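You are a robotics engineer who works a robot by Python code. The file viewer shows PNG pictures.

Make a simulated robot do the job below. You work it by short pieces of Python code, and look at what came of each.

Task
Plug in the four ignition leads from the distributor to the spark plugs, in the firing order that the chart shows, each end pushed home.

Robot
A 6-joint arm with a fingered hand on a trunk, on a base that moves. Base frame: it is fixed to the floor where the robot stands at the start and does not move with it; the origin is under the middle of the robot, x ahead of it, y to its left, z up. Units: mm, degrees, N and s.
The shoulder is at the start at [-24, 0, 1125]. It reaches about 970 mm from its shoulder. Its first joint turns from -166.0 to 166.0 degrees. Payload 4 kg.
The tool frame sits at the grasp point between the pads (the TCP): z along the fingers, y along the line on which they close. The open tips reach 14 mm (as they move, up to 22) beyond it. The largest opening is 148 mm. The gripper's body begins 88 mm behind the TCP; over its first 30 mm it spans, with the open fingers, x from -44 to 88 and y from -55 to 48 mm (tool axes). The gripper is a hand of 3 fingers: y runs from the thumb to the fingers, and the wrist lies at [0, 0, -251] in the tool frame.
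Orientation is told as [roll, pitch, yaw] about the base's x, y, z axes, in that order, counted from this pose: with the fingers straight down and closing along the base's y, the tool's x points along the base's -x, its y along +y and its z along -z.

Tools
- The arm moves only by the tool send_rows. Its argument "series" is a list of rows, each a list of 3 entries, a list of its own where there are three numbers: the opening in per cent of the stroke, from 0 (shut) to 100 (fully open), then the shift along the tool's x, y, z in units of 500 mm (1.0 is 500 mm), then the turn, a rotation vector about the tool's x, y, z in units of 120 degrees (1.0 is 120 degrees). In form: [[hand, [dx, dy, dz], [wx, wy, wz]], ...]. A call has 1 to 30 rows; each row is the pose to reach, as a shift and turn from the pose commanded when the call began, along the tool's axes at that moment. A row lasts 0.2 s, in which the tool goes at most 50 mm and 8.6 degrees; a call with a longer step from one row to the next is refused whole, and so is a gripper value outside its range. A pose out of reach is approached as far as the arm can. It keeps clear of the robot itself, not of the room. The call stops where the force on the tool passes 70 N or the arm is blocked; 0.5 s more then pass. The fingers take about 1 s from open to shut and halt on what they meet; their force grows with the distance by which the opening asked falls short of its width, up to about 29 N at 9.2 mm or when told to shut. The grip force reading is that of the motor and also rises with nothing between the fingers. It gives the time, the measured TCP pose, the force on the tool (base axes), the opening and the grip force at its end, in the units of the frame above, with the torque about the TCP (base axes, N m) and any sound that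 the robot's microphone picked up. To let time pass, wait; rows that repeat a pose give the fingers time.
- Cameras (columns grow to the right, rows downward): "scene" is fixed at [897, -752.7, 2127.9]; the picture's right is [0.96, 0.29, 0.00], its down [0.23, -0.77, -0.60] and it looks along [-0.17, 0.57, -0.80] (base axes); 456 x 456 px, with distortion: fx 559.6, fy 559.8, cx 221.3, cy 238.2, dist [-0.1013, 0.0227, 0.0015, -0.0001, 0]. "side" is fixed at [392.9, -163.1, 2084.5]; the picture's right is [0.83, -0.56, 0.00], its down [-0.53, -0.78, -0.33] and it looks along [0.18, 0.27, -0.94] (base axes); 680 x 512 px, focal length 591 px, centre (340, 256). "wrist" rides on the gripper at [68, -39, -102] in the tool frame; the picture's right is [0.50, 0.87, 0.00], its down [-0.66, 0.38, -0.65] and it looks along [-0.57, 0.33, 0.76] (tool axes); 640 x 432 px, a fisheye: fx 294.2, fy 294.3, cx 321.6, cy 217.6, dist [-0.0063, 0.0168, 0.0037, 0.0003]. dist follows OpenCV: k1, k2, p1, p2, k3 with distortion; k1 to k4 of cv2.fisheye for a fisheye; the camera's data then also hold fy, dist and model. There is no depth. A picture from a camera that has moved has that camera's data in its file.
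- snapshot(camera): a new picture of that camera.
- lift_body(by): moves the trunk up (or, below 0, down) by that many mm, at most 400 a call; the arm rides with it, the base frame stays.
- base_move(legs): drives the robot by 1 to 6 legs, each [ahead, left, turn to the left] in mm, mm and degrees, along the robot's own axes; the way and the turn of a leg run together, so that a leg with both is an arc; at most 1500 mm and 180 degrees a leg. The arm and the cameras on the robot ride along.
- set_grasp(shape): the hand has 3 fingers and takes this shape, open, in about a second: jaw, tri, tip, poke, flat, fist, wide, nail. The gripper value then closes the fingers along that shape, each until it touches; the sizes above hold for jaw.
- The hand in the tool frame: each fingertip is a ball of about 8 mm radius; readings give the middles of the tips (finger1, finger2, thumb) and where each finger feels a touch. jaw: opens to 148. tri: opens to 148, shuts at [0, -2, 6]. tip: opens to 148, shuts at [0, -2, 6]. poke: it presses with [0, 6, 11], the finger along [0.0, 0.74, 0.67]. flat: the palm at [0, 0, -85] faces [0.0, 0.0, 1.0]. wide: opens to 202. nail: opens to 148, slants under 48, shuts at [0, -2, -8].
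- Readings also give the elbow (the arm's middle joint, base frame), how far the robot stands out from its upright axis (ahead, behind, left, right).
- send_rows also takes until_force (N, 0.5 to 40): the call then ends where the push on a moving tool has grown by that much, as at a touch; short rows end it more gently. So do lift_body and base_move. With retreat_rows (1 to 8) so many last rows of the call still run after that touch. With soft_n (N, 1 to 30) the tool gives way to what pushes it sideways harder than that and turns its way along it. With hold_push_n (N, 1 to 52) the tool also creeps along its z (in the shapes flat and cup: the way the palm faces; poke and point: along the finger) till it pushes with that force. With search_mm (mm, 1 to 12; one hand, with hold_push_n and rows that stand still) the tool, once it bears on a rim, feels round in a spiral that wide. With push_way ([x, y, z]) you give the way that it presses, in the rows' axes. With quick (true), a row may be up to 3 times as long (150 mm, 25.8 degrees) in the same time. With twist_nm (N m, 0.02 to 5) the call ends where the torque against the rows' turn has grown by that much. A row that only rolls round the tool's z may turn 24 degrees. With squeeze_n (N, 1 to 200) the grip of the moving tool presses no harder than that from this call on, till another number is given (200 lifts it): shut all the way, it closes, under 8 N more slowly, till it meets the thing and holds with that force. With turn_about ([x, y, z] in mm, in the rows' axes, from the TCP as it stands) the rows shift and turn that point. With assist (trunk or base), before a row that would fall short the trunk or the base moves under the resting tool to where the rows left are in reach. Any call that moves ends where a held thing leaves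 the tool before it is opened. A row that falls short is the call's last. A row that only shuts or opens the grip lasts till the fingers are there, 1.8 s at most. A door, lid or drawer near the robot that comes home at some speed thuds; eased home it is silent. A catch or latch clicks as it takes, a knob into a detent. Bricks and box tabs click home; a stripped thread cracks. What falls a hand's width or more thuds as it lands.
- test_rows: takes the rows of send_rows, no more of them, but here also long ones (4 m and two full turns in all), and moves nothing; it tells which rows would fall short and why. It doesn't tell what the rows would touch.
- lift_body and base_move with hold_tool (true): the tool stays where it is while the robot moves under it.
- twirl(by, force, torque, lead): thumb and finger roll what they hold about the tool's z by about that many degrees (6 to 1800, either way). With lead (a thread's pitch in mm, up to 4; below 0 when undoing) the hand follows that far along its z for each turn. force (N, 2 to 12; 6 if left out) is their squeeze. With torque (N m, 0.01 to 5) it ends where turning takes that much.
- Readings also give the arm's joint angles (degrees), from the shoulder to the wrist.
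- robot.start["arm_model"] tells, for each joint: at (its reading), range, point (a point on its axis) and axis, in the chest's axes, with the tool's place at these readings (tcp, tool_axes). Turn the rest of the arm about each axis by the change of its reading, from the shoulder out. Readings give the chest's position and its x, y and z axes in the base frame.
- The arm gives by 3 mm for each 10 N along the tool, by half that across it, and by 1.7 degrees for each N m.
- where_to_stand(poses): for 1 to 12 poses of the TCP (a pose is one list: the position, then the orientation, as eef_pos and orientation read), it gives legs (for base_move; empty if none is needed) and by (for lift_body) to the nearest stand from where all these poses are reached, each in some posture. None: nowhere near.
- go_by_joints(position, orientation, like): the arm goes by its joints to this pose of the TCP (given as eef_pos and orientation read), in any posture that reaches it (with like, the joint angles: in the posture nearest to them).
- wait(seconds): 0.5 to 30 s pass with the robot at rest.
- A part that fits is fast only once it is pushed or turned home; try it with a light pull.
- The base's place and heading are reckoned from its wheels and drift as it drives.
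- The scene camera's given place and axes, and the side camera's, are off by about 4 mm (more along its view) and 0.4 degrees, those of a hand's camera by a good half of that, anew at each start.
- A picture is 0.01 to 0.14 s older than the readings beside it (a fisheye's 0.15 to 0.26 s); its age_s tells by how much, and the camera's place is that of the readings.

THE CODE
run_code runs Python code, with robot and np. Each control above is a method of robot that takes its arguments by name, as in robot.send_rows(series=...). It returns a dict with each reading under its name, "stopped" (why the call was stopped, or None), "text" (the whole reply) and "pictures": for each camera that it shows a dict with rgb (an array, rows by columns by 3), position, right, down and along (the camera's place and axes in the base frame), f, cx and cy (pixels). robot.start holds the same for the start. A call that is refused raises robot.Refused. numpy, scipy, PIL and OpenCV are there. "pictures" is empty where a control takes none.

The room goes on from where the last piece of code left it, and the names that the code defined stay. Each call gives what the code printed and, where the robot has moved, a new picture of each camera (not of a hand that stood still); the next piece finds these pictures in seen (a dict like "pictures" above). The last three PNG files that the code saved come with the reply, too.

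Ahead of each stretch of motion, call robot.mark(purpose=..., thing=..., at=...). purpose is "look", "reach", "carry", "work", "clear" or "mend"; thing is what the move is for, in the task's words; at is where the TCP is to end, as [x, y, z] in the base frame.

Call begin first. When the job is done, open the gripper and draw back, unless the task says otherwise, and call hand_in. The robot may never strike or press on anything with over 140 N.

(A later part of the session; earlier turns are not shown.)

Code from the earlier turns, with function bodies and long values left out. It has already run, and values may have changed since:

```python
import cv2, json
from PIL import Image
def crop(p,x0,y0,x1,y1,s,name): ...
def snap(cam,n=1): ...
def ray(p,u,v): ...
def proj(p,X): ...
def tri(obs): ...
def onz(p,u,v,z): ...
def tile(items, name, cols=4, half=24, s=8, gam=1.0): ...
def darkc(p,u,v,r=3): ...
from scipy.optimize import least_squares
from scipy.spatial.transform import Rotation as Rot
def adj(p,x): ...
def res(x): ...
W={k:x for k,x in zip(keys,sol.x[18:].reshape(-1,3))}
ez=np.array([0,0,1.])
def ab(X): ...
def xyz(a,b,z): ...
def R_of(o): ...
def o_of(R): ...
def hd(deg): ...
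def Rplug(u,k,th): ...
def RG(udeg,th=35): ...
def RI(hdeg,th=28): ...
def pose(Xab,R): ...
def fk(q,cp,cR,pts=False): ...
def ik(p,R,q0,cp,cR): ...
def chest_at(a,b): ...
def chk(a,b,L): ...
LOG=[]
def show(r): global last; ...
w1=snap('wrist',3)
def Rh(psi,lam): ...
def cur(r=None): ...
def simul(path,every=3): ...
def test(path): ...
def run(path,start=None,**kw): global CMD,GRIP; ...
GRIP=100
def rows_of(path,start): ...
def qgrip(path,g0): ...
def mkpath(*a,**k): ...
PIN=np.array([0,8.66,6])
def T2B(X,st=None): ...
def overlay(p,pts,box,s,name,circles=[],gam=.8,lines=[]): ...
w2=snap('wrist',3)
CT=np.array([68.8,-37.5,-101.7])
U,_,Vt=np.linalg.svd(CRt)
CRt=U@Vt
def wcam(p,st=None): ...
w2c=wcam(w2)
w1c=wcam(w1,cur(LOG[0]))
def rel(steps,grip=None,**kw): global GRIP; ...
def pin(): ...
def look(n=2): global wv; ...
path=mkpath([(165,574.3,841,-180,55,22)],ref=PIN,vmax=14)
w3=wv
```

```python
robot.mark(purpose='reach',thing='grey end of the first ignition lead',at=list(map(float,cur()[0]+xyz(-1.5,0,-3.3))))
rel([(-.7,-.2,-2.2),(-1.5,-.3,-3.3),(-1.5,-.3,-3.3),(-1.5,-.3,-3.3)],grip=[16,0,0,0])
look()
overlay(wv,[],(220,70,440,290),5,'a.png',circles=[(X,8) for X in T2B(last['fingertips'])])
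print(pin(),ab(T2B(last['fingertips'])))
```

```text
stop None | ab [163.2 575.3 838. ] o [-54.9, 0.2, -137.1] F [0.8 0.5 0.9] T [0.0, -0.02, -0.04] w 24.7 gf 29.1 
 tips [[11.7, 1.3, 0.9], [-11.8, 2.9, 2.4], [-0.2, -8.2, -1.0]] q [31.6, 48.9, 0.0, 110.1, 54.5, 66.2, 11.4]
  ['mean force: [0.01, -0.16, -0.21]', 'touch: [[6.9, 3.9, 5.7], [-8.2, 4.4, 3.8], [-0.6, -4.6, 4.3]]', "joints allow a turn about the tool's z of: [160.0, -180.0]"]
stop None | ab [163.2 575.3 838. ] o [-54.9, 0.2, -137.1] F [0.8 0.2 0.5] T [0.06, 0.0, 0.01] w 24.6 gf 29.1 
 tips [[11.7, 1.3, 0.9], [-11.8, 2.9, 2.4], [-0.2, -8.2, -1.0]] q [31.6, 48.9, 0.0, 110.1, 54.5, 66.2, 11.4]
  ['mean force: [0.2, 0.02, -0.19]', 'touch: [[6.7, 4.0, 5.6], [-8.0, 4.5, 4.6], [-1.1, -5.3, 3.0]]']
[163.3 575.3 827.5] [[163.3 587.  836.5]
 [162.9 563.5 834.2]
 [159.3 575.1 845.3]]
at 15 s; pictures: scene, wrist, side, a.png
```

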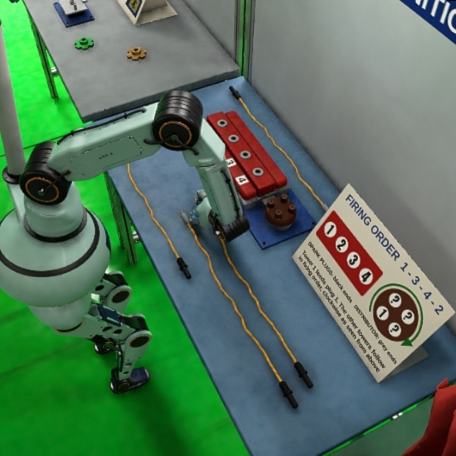

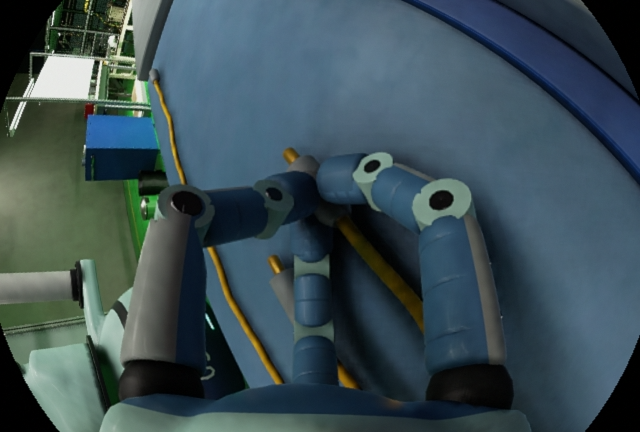

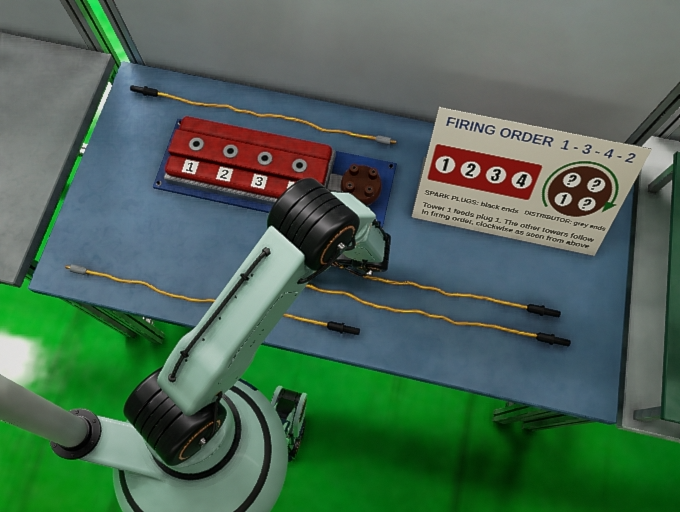

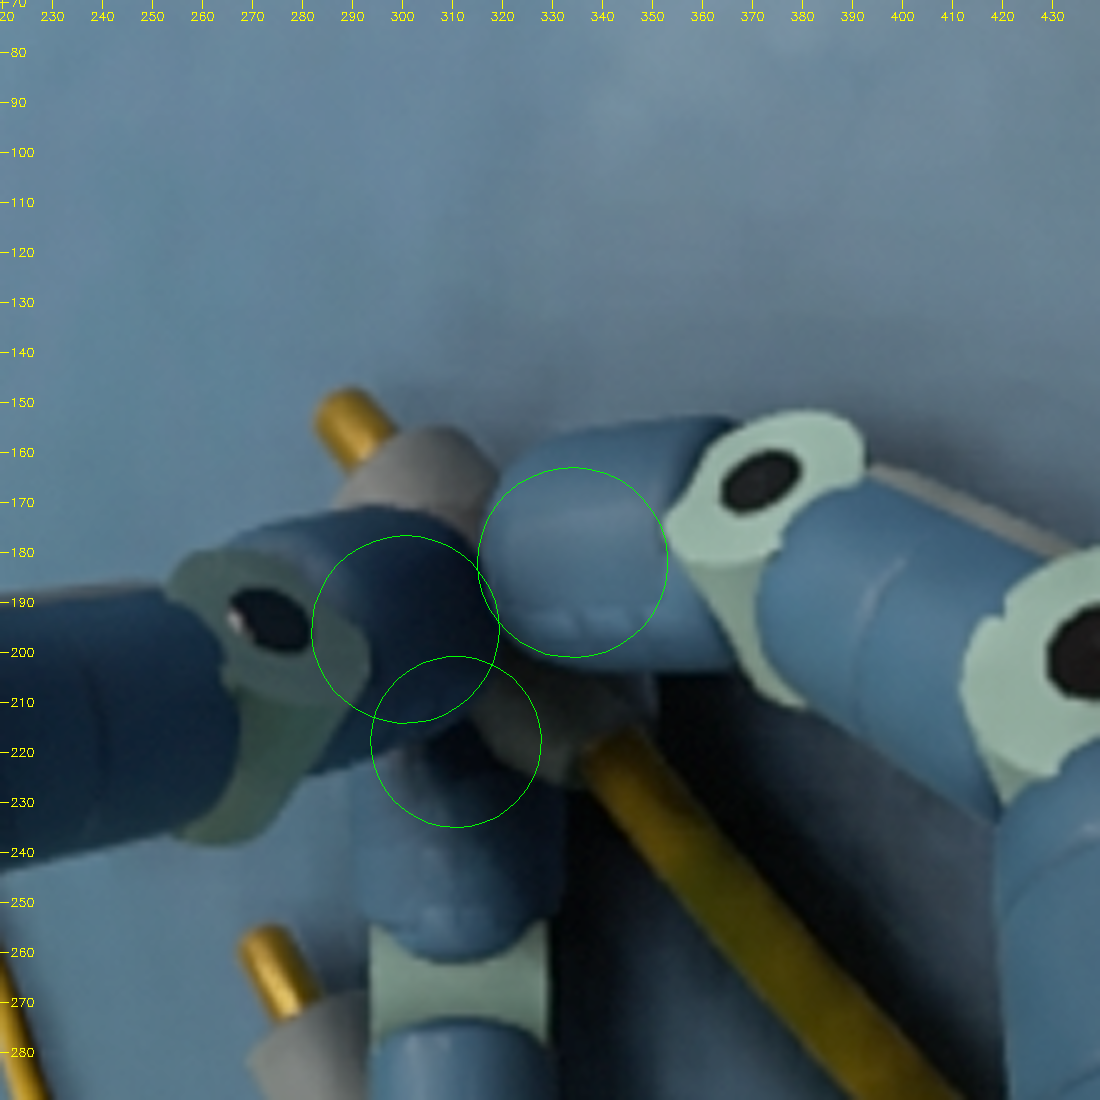

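```python
def tray(u,v):
    q=dict(wv);q['position']=CT;q['right'],q['down'],q['along']=CRt;return ray(q,u,v)
def onx(u,v,x=0):
    o,d=tray(u,v);return o+d*(x-o[0])/d[0]
for x in(-2,-.6,1):
    t=onx(287.3,151,x);j=onx(342,220,x);print(x,t,j,np.linalg.norm(t-j),np.degrees(np.arctan2(-(t-j)[1],(t-j)[2])),ab(T2B([t,j])))
print('before',[ (X-w3['st'][0])@w3['st'][1] for X in(xyz(126,574,827.5),xyz(177,574.5,827.5))])
```

```text
-2 [ -2.  -17.3  33.9] [-2.  13.8 -2.7] 47.993574285277916 40.37054793936234 [[125.6 573.5 832.7]
 [173.3 573.3 828.3]]
-0.6 [ -0.6 -17.7  31.2] [-0.6 12.8 -4.6] 47.04454880506053 40.37054793936237 [[127.5 574.8 834.6]
 [174.4 574.7 830.2]]
1 [  1.  -18.2  28.1] [ 1.  11.6 -6.9] 45.959948256240715 40.37054793936234 [[129.8 576.4 836.7]
 [175.5 576.3 832.5]]
before [array([ -0.7, -11.7,  40.5]), array([ 0. , 17.6, -1.2])]
at 15 s; pictures: none, as the robot has not moved
```

```python
path=mkpath([(168,578,862,-180,50,0)],ref=PIN,vmax=10)
robot.mark(purpose='carry',thing='grey end of the first ignition lead',at=list(map(float,xyz(337,785,935))))
run(path)
look()
overlay(wv,[],(220,70,440,290),5,'a.png',circles=[(X,8) for X in T2B(last['fingertips'])])
```

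```text
stop None | ab [167.8 575.3 872.1] o [-50.3, 0.1, -136.8] F [-0.5 -0.5 -0.9] T [0.06, 0.05, 0.02] w 23.7 gf 29.3 
 tips [[11.9, 2.5, 2.4], [-13.2, 4.4, 2.2], [0.3, -7.1, -0.7]] q [30.8, 41.6, 0.0, 112.9, 51.8, 64.1, 16.1]
  ['touch: [[6.5, 4.2, 5.8], [-7.2, 4.4, 4.5], [-1.1, -4.1, 4.5]]', "joints allow a turn about the tool's z of: [150.0, -180.0]"]
stop None | ab [167.8 575.4 872.1] o [-50.3, 0.2, -136.8] F [ 0.3  0.3 -0.1] T [0.02, 0.01, -0.05] w 23.6 gf 28.9 
 tips [[11.5, 3.0, 1.9], [-13.2, 4.4, 2.2], [0.3, -7.1, -0.7]] q [30.8, 41.6, 0.0, 112.9, 51.8, 64.2, 16.1]
  ['mean force: [-0.05, -0.08, -0.25]', 'touch: [[6.9, 5.2, 5.9], [-8.1, 5.5, 5.5], [-0.9, -4.3, 4.0]]']
at 17 s; pictures: scene, wrist, side, a.png
```

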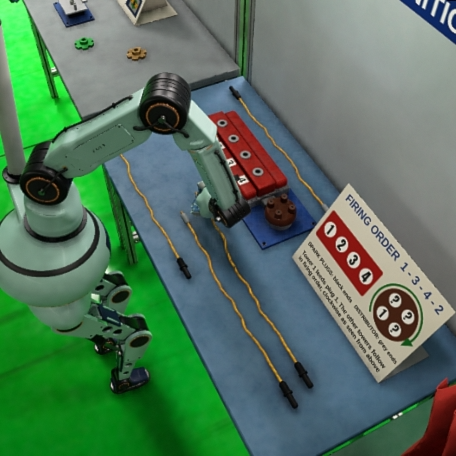

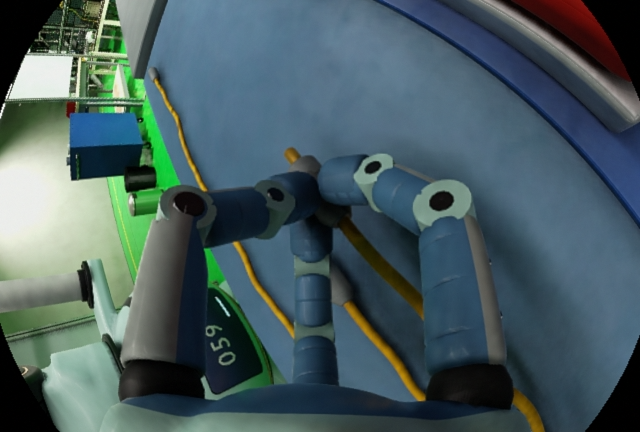

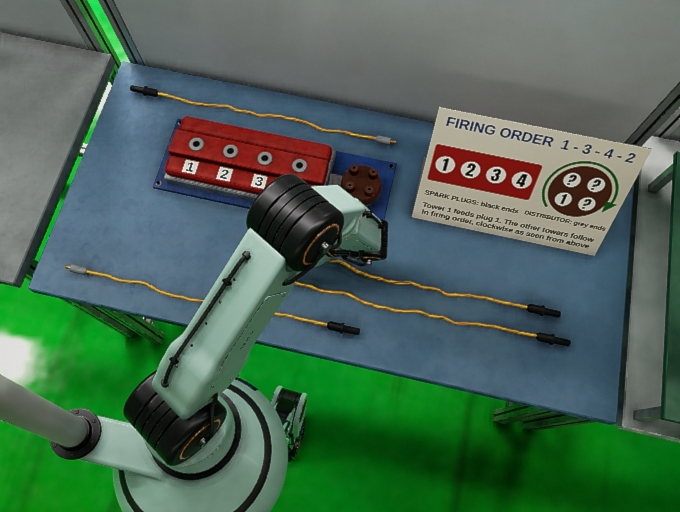

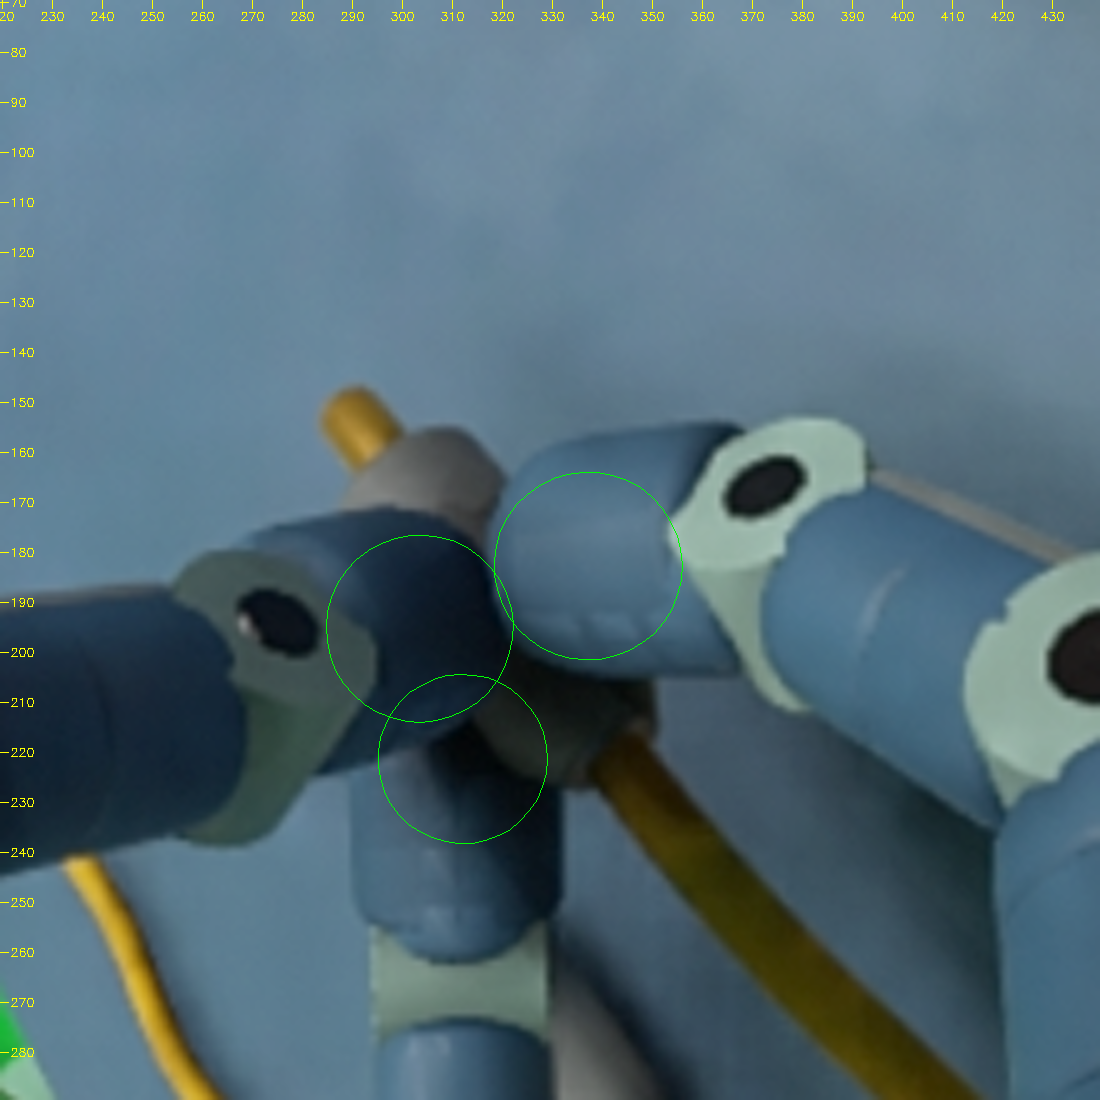

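```python
t=onx(288.5,150.7,-.8);j=onx(343,220.5,-.8);u=(t-j)/np.linalg.norm(t-j);print(t,j,u)
kk=np.array([0,-u[2],u[1]])
for n,uv in(('DIP',(275.5,194)),('PIP',(186,203))):
    for x in(7,9):
        X=onx(*uv,x);print(n,X,'below face',(X-t)@u+14,'out',(X-t)@kk)
for uv in((300,171),(270,177),(255,183),(235,187),(210,188),(185,184),(165,192)):
    X=onx(*uv,1.5);print('edge',X,'below face',round((X-t)@u+14,1),'out',round((X-t)@kk,1))
TIP=t.copy()
path=mkpath([(190,640,915,-180,20,0),(310,765,945,-165,-32,0),(335,785,925,-158,-40,0)],ref=TIP,psi0=-180)
simul(path);test(path)
```

```text
[ -0.8 -17.1  32.5] [-0.8 13.4 -4.4] [ 0.  -0.6  0.8]
DIP [  7.  -21.  -17.2] below face -21.752874328112938 out 34.70825721940885
DIP [  9.  -21.6 -19.9] below face -23.51983325320068 out 36.86188594695706
PIP [  7.  -47.5 -38.9] below face -21.62479745791515 out 68.90648154793668
PIP [  9.  -47.1 -40.9] below face -23.395901265533567 out 69.95337162407623
edge [  1.5 -10.4  14.6] below face -4.1 out 6.2
edge [  1.5 -23.4  -0.3] below face -7.3 out 25.8
edge [  1.5 -28.6  -8.5] below face -10.2 out 35.0
edge [  1.5 -35.3 -15.8] below face -11.5 out 44.8
edge [  1.5 -43.4 -21.9] below face -11.1 out 54.9
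edge [  1.5 -51.9 -25.1] below face -8.2 out 63.5
edge [  1.5 -56.3 -32.5] below face -11.1 out 71.7
0 [173. 582. 881.] [ 30.  39.   0. 113.  50.  62.  19.] 0.0
3 [205. 624. 928.] [ 25.  28.   0. 110.  36.  53.  40.] 0.0
6 [237. 670. 955.] [ 17.  25.   0. 103.  13.  48.  63.] 0.0
9 [268. 716. 973.] [ 11.  27.   0.  96. -13.  48.  83.] 0.0
12 [302. 759. 982.] [  6.  30.   0.  93. -39.  46.  98.] 0.0
15 [327. 783. 961.] [  6.  34.   0.  96. -61.  40. 111.] 0.0
rows 16 max joint step 9.8
every row is in reach
fingertips at the last pose, as now bent (base frame): [[804.0, 308.0, 961.0], [794.0, 285.0, 962.0], [790.0, 301.0, 957.0]]
at 17 s; pictures: scene, wrist, side
```

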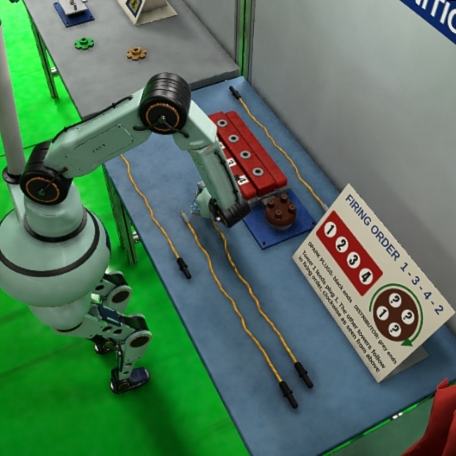

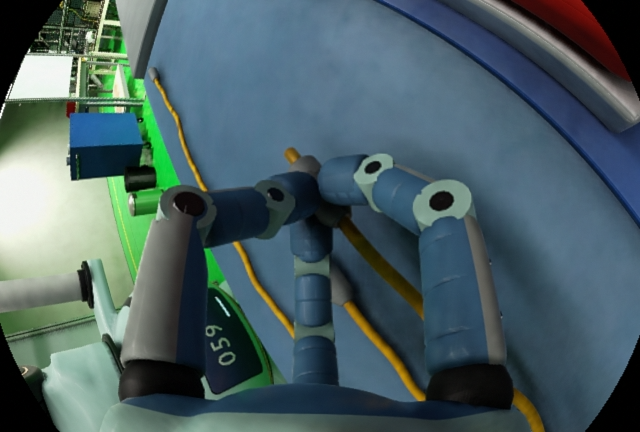

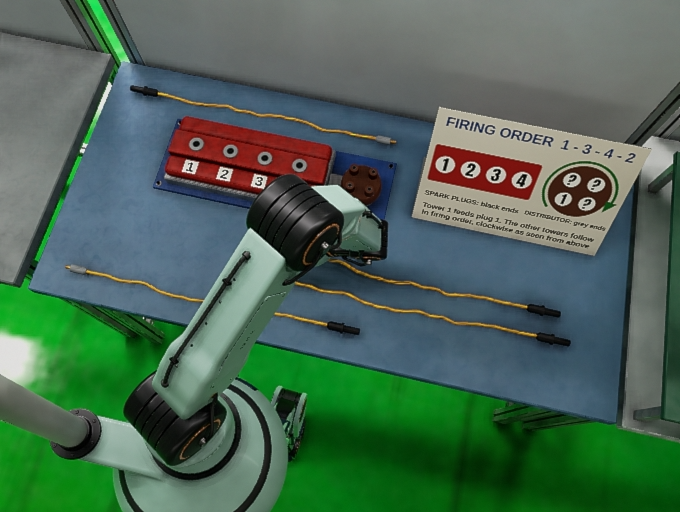

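```python
path=mkpath([(185,635,915,-180,22,0),(300,760,948,-176,-30,0),(335,787,923,-175,-39.5,0)],ref=TIP,psi0=-180,vmax=34,wmax=6.5)
robot.mark(purpose='carry',thing='grey end of the first ignition lead',at=list(map(float,path[-1][1])))
run(path)
look()
overlay(wv,[xyz(335,787,900),xyz(291,787,900),xyz(291,743,900),xyz(335,743,900)],(180,50,400,270),5,'a.png')
```

```text
stop None | ab [325.2 788.3 958.5] o [39.7, -0.1, -132.1] F [ 0.6  0.3 -1.1] T [0.02, 0.0, -0.01] w 23.6 gf 28.9 
 tips [[9.7, 5.0, 1.5], [-13.7, 1.8, 1.7], [-0.7, -6.3, -2.2]] q [4.4, 40.3, 0.0, 83.0, -49.7, 54.6, 113.4]
  ['touch: [[5.5, 4.8, 6.6], [-9.0, 3.3, 6.8], [1.5, -3.9, 5.2]]', "joints allow a turn about the tool's z of: [60.0, -280.0]"]
stop None | ab [324.8 788.  958.4] o [39.7, -0.1, -132.0] F [ 1.2 -0.  -0.3] T [0.04, 0.01, 0.03] w 23.6 gf 28.6 
 tips [[9.7, 5.0, 1.5], [-13.7, 1.8, 1.7], [-0.7, -6.3, -2.2]] q [4.4, 40.2, 0.0, 83.1, -49.8, 54.6, 113.5]
  ['mean force: [0.13, -0.15, -0.13]', 'touch: [[6.4, 5.3, 6.9], [-8.7, 2.0, 7.4], [0.9, -3.8, 5.6]]']
at 21 s; pictures: scene, wrist, side, a.png
```

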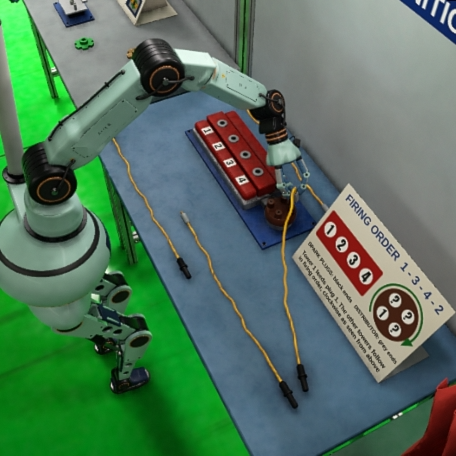

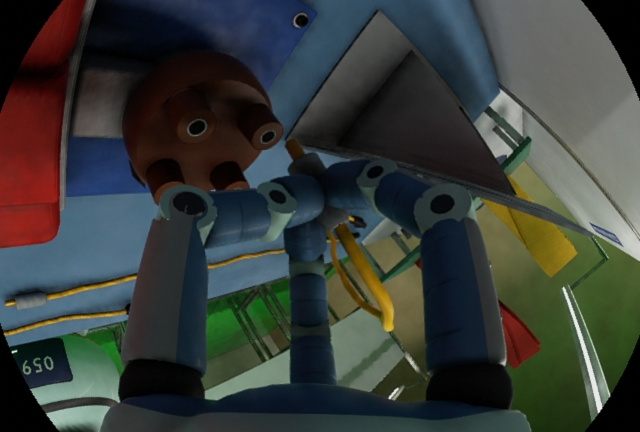

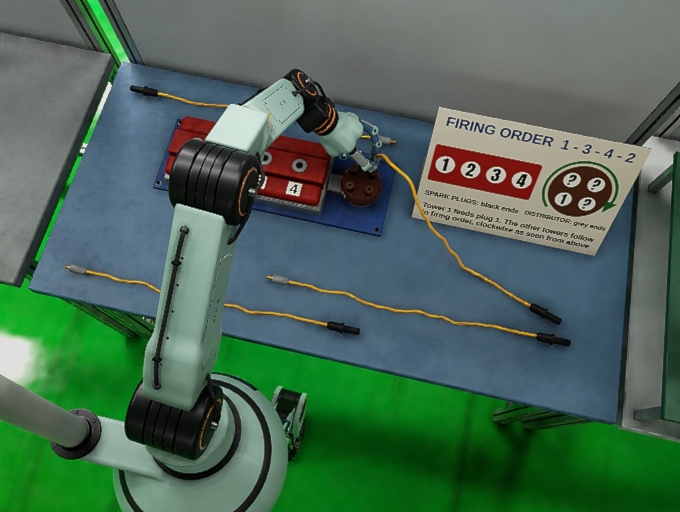

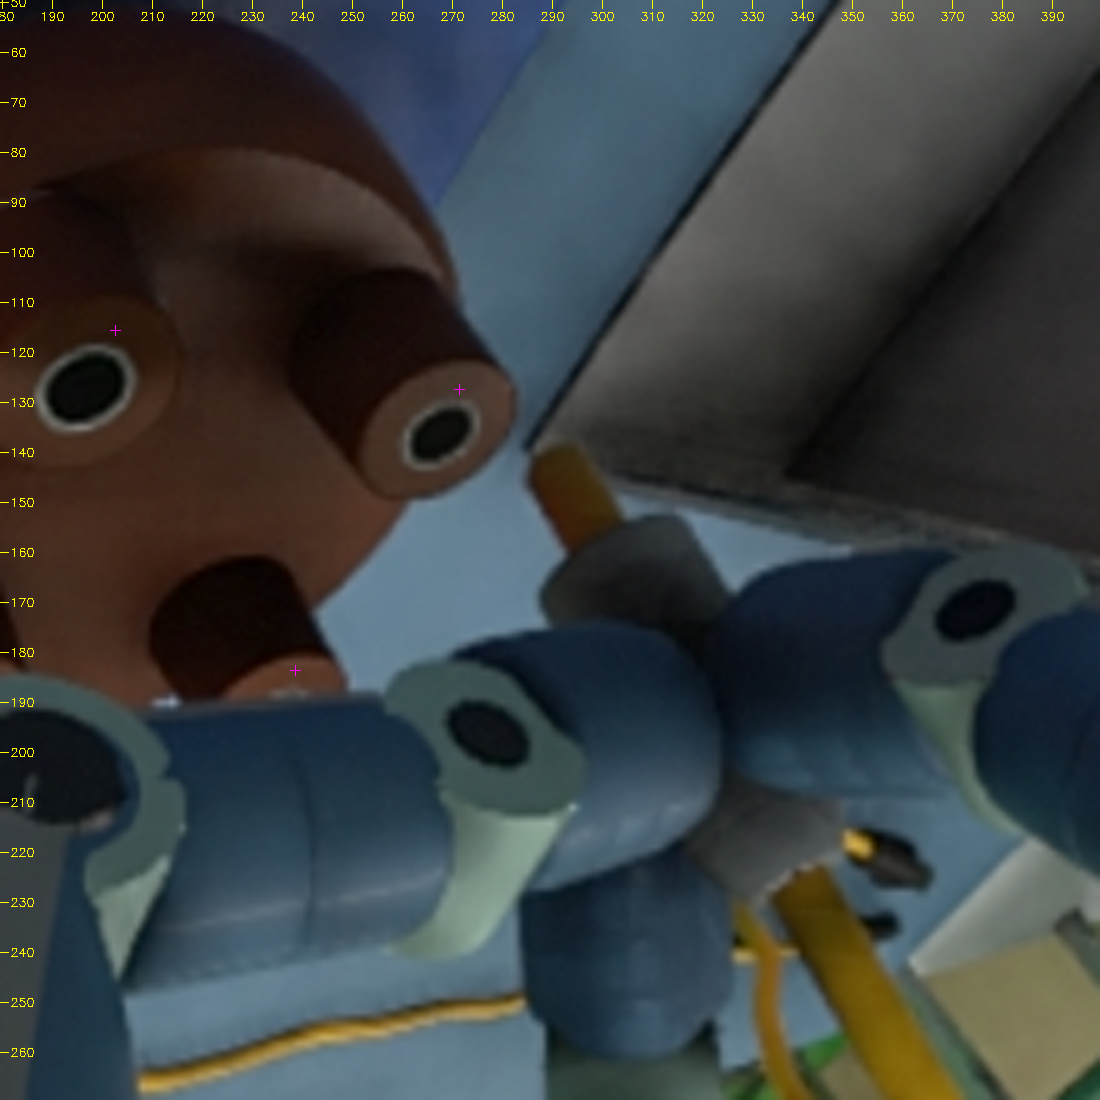

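```python
w4=wv
from scipy.ndimage import map_coordinates,gaussian_filter
def sil(p,t,u,segs,n=8):
    """segs: ('side',s0,r0,s1,r1) or ('rim',s,r,which); t tip, u points to the tip; gives 3D points and a neighbour inside"""
    C=np.array(p['position']);out=[]
    v=(C-t)-((C-t)@u)*u;D=np.linalg.norm(v);e1=v/D;e2=np.cross(u,e1)
    for si,sg in enumerate(segs):
        if sg[0]=='side':
            _,s0,r0,s1,r1=sg
            for f in np.linspace(.08,.92,max(3,int(abs(s1-s0)/1.2))):
                s=s0+f*(s1-s0);r=r0+f*(r1-r0);c=t-s*u;m=(r1-r0)/(s1-s0)
                ca=np.clip((r+m*((c-C)@u))/D,-1,1);sa=np.sqrt(1-ca*ca)
                for sgn in(1,-1):
                    d=ca*e1+sgn*sa*e2;X=c+r*d;out.append((X,X+(-u+m*d)*.1,si))
        else:
            _,s,r,which=sg;c=t-s*u
            for a in np.radians(np.linspace(-75,75,11))+(0 if which=='near' else np.pi):
                d=np.cos(a)*e1+np.sin(a)*e2;X=c+r*d;out.append((X,X+np.cross(u,d)*.1,si))
    return out
def gsegs(m):
    rp,Lp,rb,Lc,L,rt=m
    return [('side',1,rp,Lp-4,rp),('rim',0,rp,'near'),('rim',Lp,rb,'near'),('side',Lp,rb,Lc,rb),('side',Lc,rb,L,rt),('rim',L,rt,'far')]
def edges(p,pts,rng=2.5,mask=None,thr=2.0):
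    im=gaussian_filter(p['rgb'].astype(float),(.6,.6,0));im=255*(im/255)**.7
    A=proj(p,[a[0] for a in pts]);B=proj(p,[a[1] for a in pts]);T=B-A;T/=np.linalg.norm(T,axis=1)[:,None];N=np.c_[-T[:,1],T[:,0]]
    ds=np.arange(-rng-.5,rng+.51,.25);E=[]
    for i,(a,nn) in enumerate(zip(A,N)):
        if mask is not None and mask(a):continue
        xy=a+ds[:,None]*nn
        pr=np.stack([map_coordinates(im[...,c],[xy[:,1],xy[:,0]],order=1) for c in range(3)],1)
        g=np.linalg.norm(pr[4:]-pr[:-4],axis=1);k=int(np.argmax(g))
        if k in(0,len(g)-1) or g[k]<thr:continue
        lo,hi=max(0,k-3),min(len(g),k+4);w=np.clip(g[lo:hi]-.6*g[k],0,None)
        E.append((i,a+(ds[2:-2][lo:hi]@w/w.sum())*nn,nn))
    return E
def polymask(polys):
    return lambda a:any(cv2.pointPolygonTest(np.array(pl,np.float32),(float(a[0]),float(a[1])),False)>=0 for pl in polys)
def drawfit(p,pts,E,box,s,name,gam=.6,extra=[]):
    x0,y0,x1,y1=box
    overlay(p,extra,box,s,name,gam=gam);im=np.array(Image.open(name))
    tr=lambda uv:(int(round((uv[0]-x0+.5)*s)),int(round((uv[1]-y0+.5)*s)))
    for a in proj(p,[a[0] for a in pts]):cv2.circle(im,tr(a),2,(0,255,0),-1)
    for i,e,nn in E:cv2.circle(im,tr(e),1,(255,0,0),-1)
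    Image.fromarray(im).save(name)
def udir(az,el):return np.cos(np.radians(el))*hd(az)+np.sin(np.radians(el))*ez
x=np.array([126,574,180,3,14,8.3,44,51,5.]);m0=x[3:].copy()
nseg=None
def silfix(p,t,u,segs,ref):
    # same sample counts as ref
    out=[]
    C=np.array(p['position']);v=(C-t)-((C-t)@u)*u;D=np.linalg.norm(v);e1=v/D;e2=np.cross(u,e1)
    for si,(sg,rf) in enumerate(zip(segs,ref)):
        if sg[0]=='side':
            _,s0,r0,s1,r1=sg
            for f in np.linspace(.08,.92,max(3,int(abs(rf[3]-rf[1])/1.2))):
                s=s0+f*(s1-s0);r=r0+f*(r1-r0);c=t-s*u;m=(r1-r0)/(s1-s0)
                ca=np.clip((r+m*((c-C)@u))/D,-1,1);sa=np.sqrt(1-ca*ca)
                for sgn in(1,-1):
                    d=ca*e1+sgn*sa*e2;X=c+r*d;out.append((X,X+(-u+m*d)*.1,si))
        else:out+=sil(p,t,u,[sg])
    return out
mk=lambda x:silfix(w3,xyz(x[0],x[1],827.5),udir(x[2],0),gsegs(x[3:]),gsegs(m0))
for it in range(5):
    E=edges(w3,mk(x),3 if it<2 else 2)
    def f(x):
        A=proj(w3,[a[0] for a in mk(x)]);return np.array([(A[i]-e)@nn for i,e,nn in E])
    x=least_squares(f,x,loss='cauchy',f_scale=.4).x
print(x.round(2).tolist(),np.median(abs(f(x))))
drawfit(w3,mk(x),E,(270,130,380,240),8,'a.png')
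tile([(snap('side',3),374,166),(snap('scene',3),290,192)],'b.png',cols=2,half=24,s=10,gam=.7)
```

```text
[127.35, 573.73, 180.48, 3.4, 13.19, 8.52, 43.35, 49.24, 5.08] 0.11935874624092424
at 21 s; pictures: a.png, b.png
```

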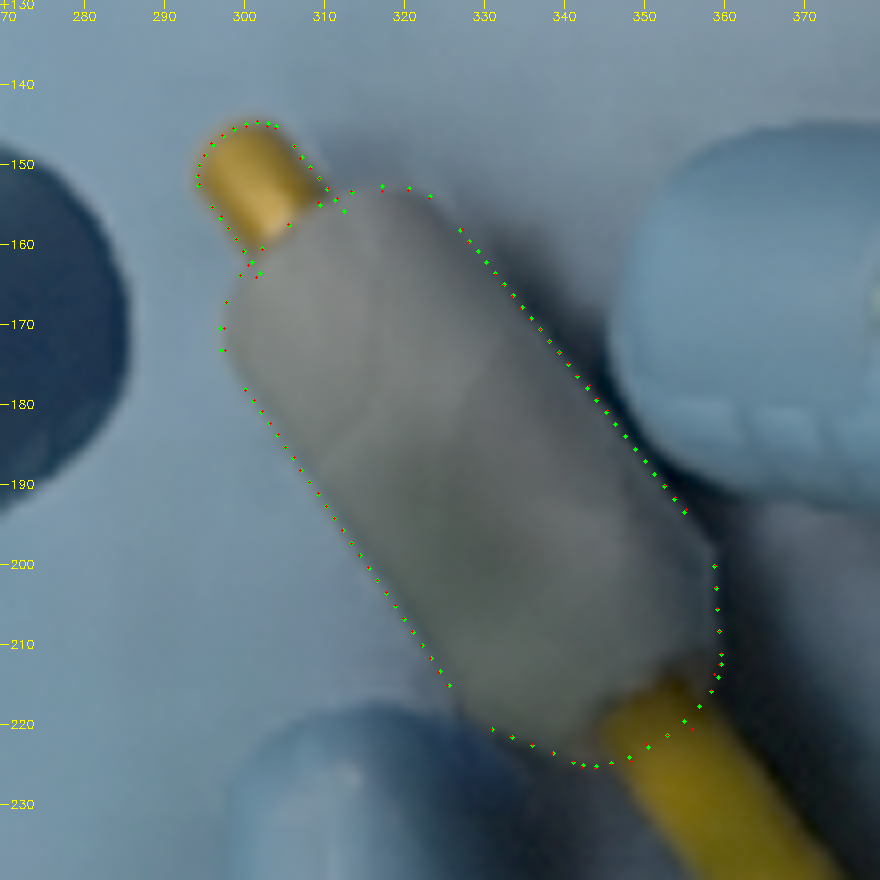

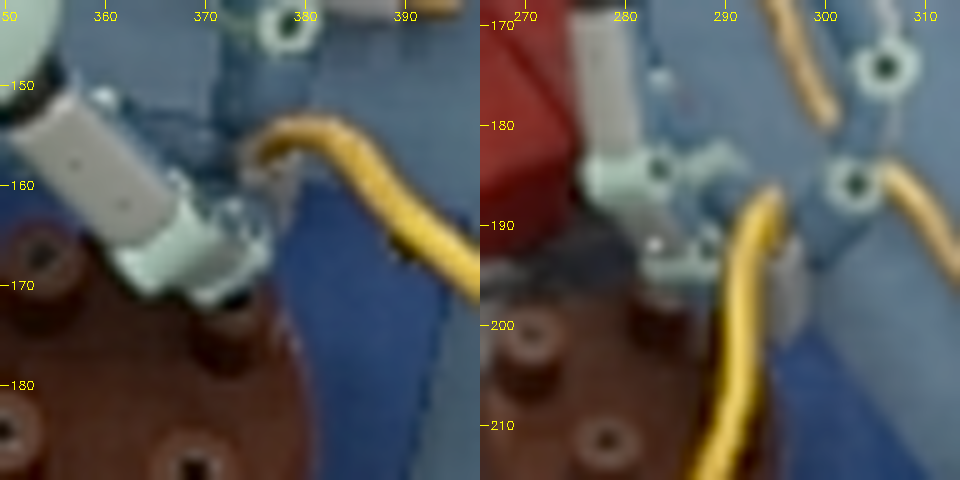

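```python
GM=[3.4,13.2,8.5,43.35,49.25,5.08]
def uang(al,be):
    # tool frame: al toward -y, be toward +x
    al,be=np.radians([al,be]);return np.array([np.sin(be),-np.cos(be)*np.sin(al),np.cos(be)*np.cos(al)])
def fitheld(p,segs,x0,polys,name='a.png',box=(260,120,380,250),s=8,sp=26,xp=-1,sx=1.5,rngs=(4,3,2,2,1.5),thr=2.0):
    pp,R=p['st'];x=np.array(x0,float);mask=polymask(polys)
    mk=lambda x:sil(p,pp+R@x[:3],R@uang(*x[3:5]),segs)
    for rg in rngs:
        E=edges(p,mk(x),rg,mask,thr)
        def f(x):
            A=proj(p,[a[0] for a in mk(x)]);c=x[:3]-sp*uang(*x[3:5])
            return np.r_[[(A[i]-e)@nn for i,e,nn in E],(c[0]-xp)/sx*.6]
        s_=least_squares(f,x,loss='cauchy',f_scale=.5);x=s_.x
    drawfit(p,mk(x),E,box,s,name)
    u=uang(*x[3:5]);cov=np.linalg.inv(s_.jac.T@s_.jac)*.4**2
    print('tool tip',x[:3],'al,be',x[3:5],'sd',np.sqrt(np.diag(cov)),'pinch',x[:3]-sp*u,'res',round(float(np.median(abs(f(x)))),2),len(E))
    print('table tip',ab(pp+R@x[:3]),'tilt a,b deg',np.degrees(ab(R@u)[:2]))
    return x
def init(p,uvt,uvj,L,sp=26,xp=-1):
    o,d1=tray(*uvt);o,d2=tray(*uvj)
    def f(k):
        t=o+k[0]*d1;j=o+k[1]*d2;return [np.linalg.norm(t-j)-L,(t+(j-t)*sp/L)[0]-xp]
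    k=least_squares(f,[155,130]).x;t=o+k[0]*d1;u=(t-o-k[1]*d2)/L
    return np.r_[t,np.degrees(np.arctan2(-u[1],u[2])),np.degrees(np.arcsin(u[0]))]
def fitcirc(p,X0,rad,rng=2,polys=[],free_r=True,name=None,ret=False):
    t=np.linspace(0,2*np.pi,36,endpoint=False)
    mk=lambda x:[(xyz(x[0]+x[2]*np.cos(a),x[1]+x[2]*np.sin(a),X0[2]),xyz(x[0]+x[2]*np.cos(a+.01),x[1]+x[2]*np.sin(a+.01),X0[2]),0) for a in t]
    x=np.array([X0[0],X0[1],rad],float)
    for it in range(3):
        E=edges(p,mk(x),rng,polymask(polys),1.0)
        def f(x):
            A=proj(p,[a[0] for a in mk(x)]);return np.r_[[(A[i]-e)@nn for i,e,nn in E],(x[2]-rad)*(0.01 if free_r else 50)]
        x=least_squares(f,x,loss='cauchy',f_scale=.4).x
    return np.array([x[0],x[1],X0[2]]),x[2]
FING=[[(255,181),(272,178),(290,172.5),(305,172.5),(318,178),(322,175),(326,166),(345,158),(400,150),(400,230),(366,211),(340,211),(327,207),(320,215),(322,226),(327,235),(327,262),(255,262)]]
x0=init(wv,(290.8,142.5),(339.5,227),49.25);print(x0)
xg=fitheld(wv,gsegs(GM),x0,FING)
for z in(896,899,902):
    c4,r4=fitcirc(wv,ab(onz(wv,267.8,135.8,z)),3.7,1.2);c3,r3=fitcirc(wv,ab(onz(wv,196.5,127.2,z)),3.7,1.2)
    print(z,c4,c3,round(r4,2),round(r3,2),np.linalg.norm(c4-c3).round(2),fitcirc(wv,c4,9.5,2), 'h3',ab(onz(wv,301,20.5,z-71)))
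```

```text
[  4.3 -18.2  31.9  43.1  11.7]
tool tip [  2. -18.  36.] al,be [45.5 11.9] sd [0.2 0.2 0.4 0.8 0.6] pinch [-3.4  0.2 18.2] res 0.26 50
table tip [333.8 790.7 919.2] tilt a,b deg [-6.6 11.2]
896 [340.4 778.1 896. ] [293.1 777.7 896. ] 3.84 4.04 47.32 (array([340. , 778.3, 896. ]), np.float64(10.66729013653587)) h3 [371.3 844.4 825. ]
899 [337.4 779.9 899. ] [291.3 779.5 899. ] 3.74 3.94 46.11 (array([337. , 780.1, 899. ]), np.float64(10.401473099274225)) h3 [369.  844.4 828. ]
902 [334.5 781.8 902. ] [289.6 781.4 902. ] 3.65 3.83 44.89 (array([334.1, 782. , 902. ]), np.float64(10.125656749623683)) h3 [366.6 844.5 831. ]
at 21 s; pictures: a.png
```

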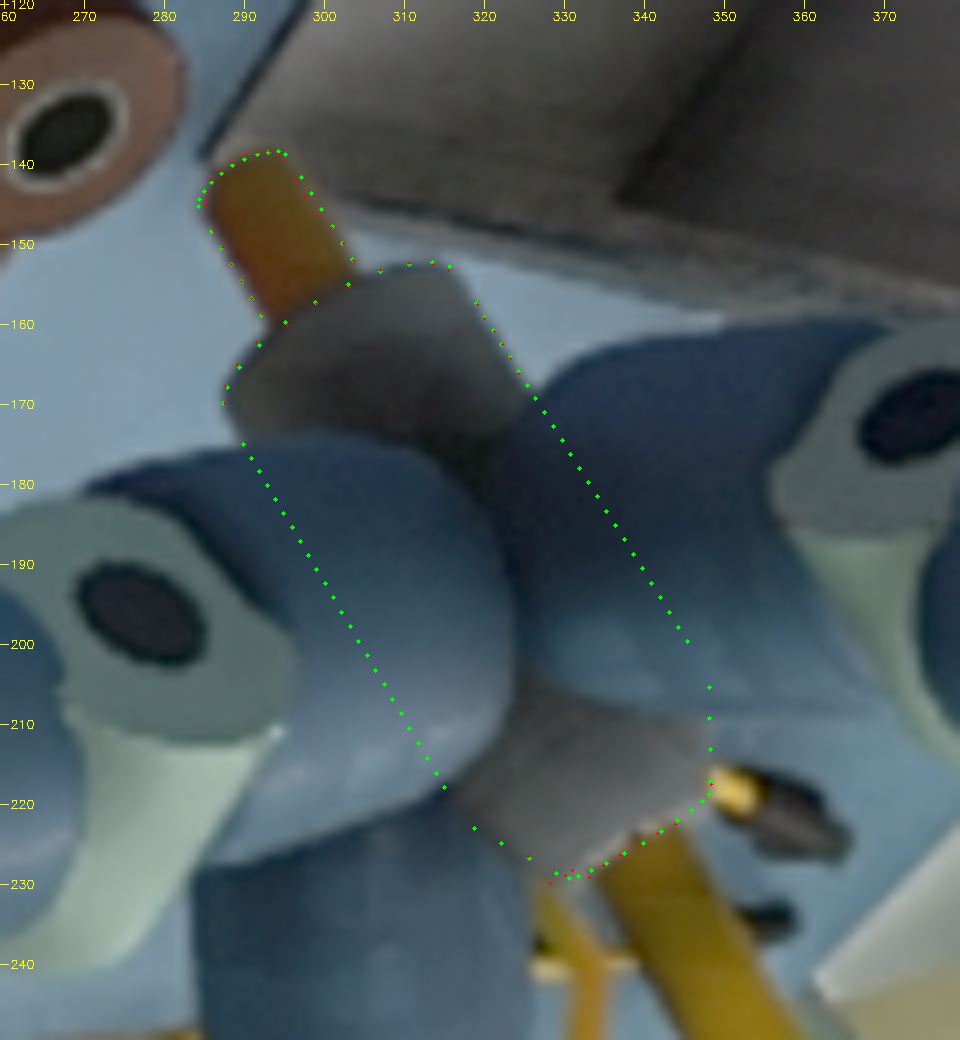

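```python
def upright(R,u,dyaw=0):
    w=R@u;ax=np.cross(w,-ez);s=np.linalg.norm(ax)
    return Rot.from_euler('z',dyaw,degrees=True).as_matrix()@Rot.from_rotvec(ax/max(s,1e-9)*np.arctan2(s,-w[2])).as_matrix()@R
def lin(Xab,R1,ref,vmax=8,wmax=3.5,grip=None,nmin=2):
    p0,Rc=cur();a=p0+Rc@ref;b=xyz(*Xab);rv=Rot.from_matrix(R1@Rc.T).as_rotvec()
    n=max(nmin,int(np.ceil(max(np.linalg.norm(b-a)/vmax,np.degrees(np.linalg.norm(rv))/wmax))))
    out=[]
    for i in range(1,n+1):
        f=i/n;f=.5*f+.5*np.sin(f*np.pi/2);R=Rot.from_rotvec(rv*f).as_matrix()@Rc
        out.append((float(GRIP if grip is None else grip),a+(b-a)*f-R@ref,R))
    return out
HT4=np.array([332.6,783.0,903.6])
R1=upright(cur()[1],uang(45,11))
path=lin(HT4+[0,0,6],R1,xg[:3],wmax=3)
simul(path)
robot.mark(purpose='carry',thing='grey end of the first ignition lead',at=list(map(float,path[-1][1])))
run(path);look(3)
overlay(wv,[xyz(*HT4)],(200,70,400,270),5,'a.png',gam=.6)
```

```text
0 [323. 788. 956.] [  4.  42.   0.  81. -50.  58. 112.] 0.0
3 [320. 787. 949.] [  2.  46.   0.  75. -50.  66. 108.] 0.0
4 [319. 787. 947.] [  2.  47.   0.  74. -51.  67. 108.] 0.0
rows 5 max joint step 3.5
stop None | ab [320.1 788.7 947.4] o [45.1, -11.2, -132.4] F [-0.2  0.6 -1. ] T [0.06, -0.02, 0.0] w 23.5 gf 29.1 
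 tips [[8.0, 6.8, 1.3], [-14.1, -3.4, 1.3], [0.0, -4.3, -2.5]] q [1.8, 47.5, 0.0, 73.8, -50.8, 67.4, 107.4]
  ['touch: [[4.2, 6.4, 5.4], [-9.9, -2.2, 8.0], [-3.0, -3.8, 5.0]]', "joints allow a turn about the tool's z of: [60.0, -280.0]"]
stop None | ab [320.2 788.7 947.4] o [45.2, -11.0, -132.4] F [-0.2 -0.2  1. ] T [0.0, 0.01, 0.0] w 0.2 gf 6.5 
 tips [[8.1, 5.0, 5.7], [-8.1, 5.4, 6.9], [-0.5, -7.0, 5.2]] q [1.8, 47.5, 0.0, 73.9, -50.9, 67.4, 107.5]
  ['mean force: [0.16, 0.36, 0.15]']
at 24 s; pictures: scene, wrist, side, a.png
```

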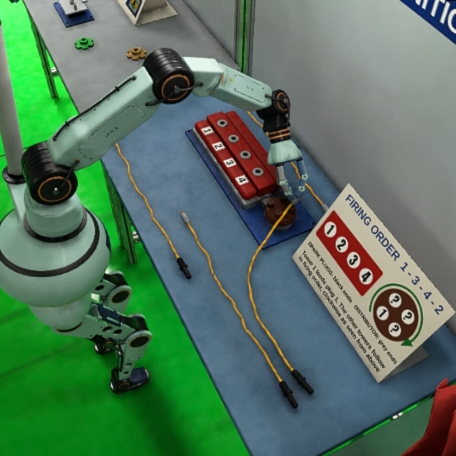

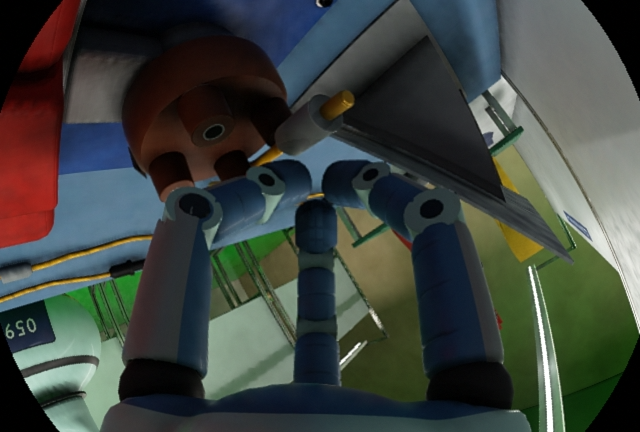

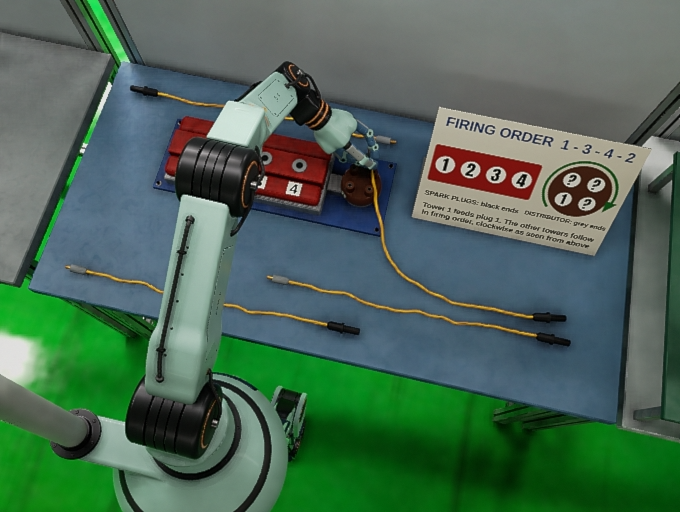

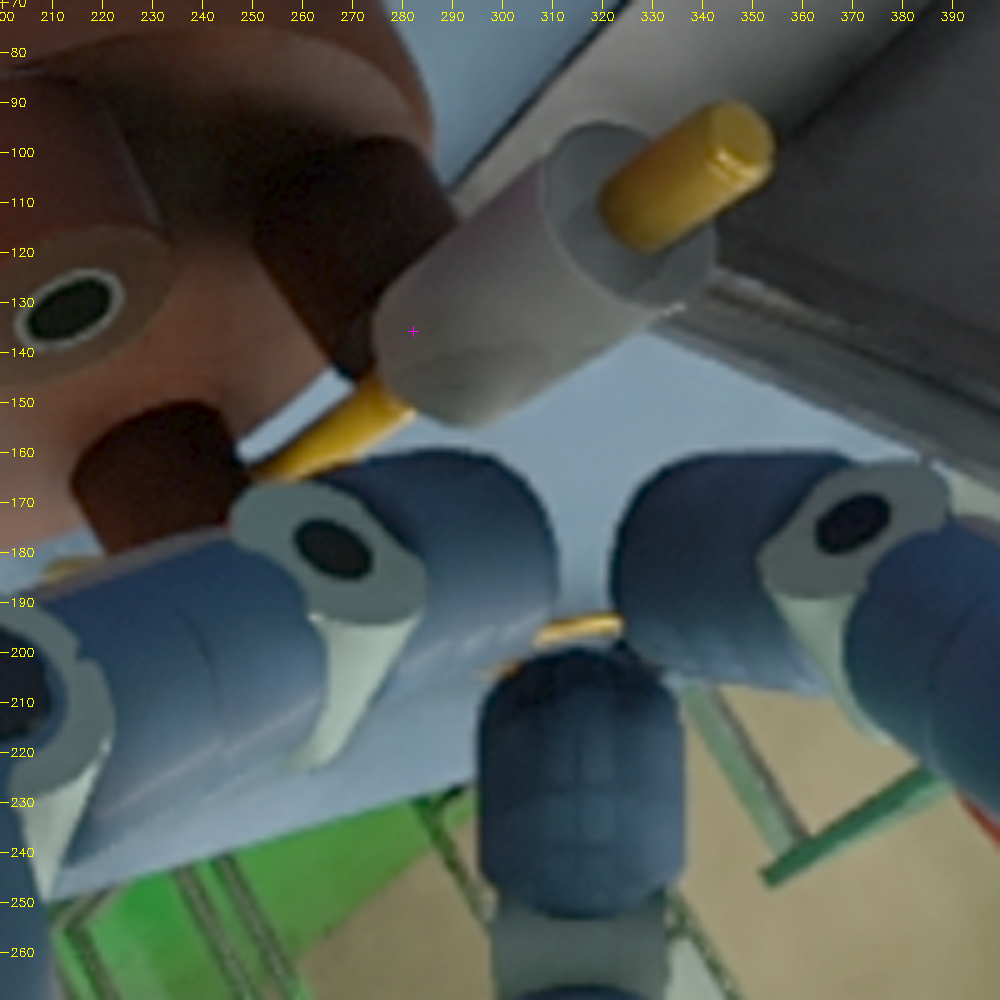

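```python
look(3)
s1=snap('side',3);c1=snap('scene',3)
tile([(s1,372,178),(c1,288,205)],'b.png',cols=2,half=40,s=7,gam=.7)
overlay(wv,[],(200,70,400,270),5,'a.png',gam=.6)
print(LOG[-3]['text'])
```

```text
stop None | ab [320.2 788.7 947.4] o [45.2, -11.0, -132.4] F [ 1.3 -0.2 -0.5] T [0.0, 0.01, -0.04] w 0.2 gf 29.1 
 tips [[5.2, 4.2, 4.9], [-4.0, 4.7, 5.0], [-0.5, -5.5, 5.1]] q [1.8, 47.5, 0.0, 73.9, -50.9, 67.4, 107.5]
  ['mean force: [0.53, -0.22, 0.02]']
time_s: 22.7
eef_pos: [794.6, 305.2, 947.4]
orientation: [45.1, -11.2, -132.4]
ft_force: [0.3, 0.5, -1.0]
wrist_torque: [0.06, -0.02, 0.0]
gripper_width: 23.5
gripper_force: 29.1
shape: jaw
fingertips: [[8.0, 6.8, 1.3], [-14.1, -3.4, 1.3], [0.0, -4.3, -2.5]]
touch: [[4.2, 6.4, 5.4], [-9.9, -2.2, 8.0], [-3.0, -3.8, 5.0]]
joint angles: [1.8, 47.5, 0.0, 73.8, -50.8, 67.4, 107.4]
elbow: [471.5, 252.4, 1308.4]
joints allow a turn about the tool's z of: [60.0, -280.0]
trunk travel left (down, up): [-275.0, 42.0]
robot x, y, heading: [244.7, 50.5, 44.2]
stands out: [671.0, 278.0, 368.0, 260.0]
chest position: [204.3, 12.3, 1127.5]
chest axes: [[0.7146, 0.687, -0.1322], [-0.6931, 0.7209, 0.0], [0.0953, 0.0917, 0.9912]]
at 24 s; pictures: scene, wrist, side, b.png, a.png
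```

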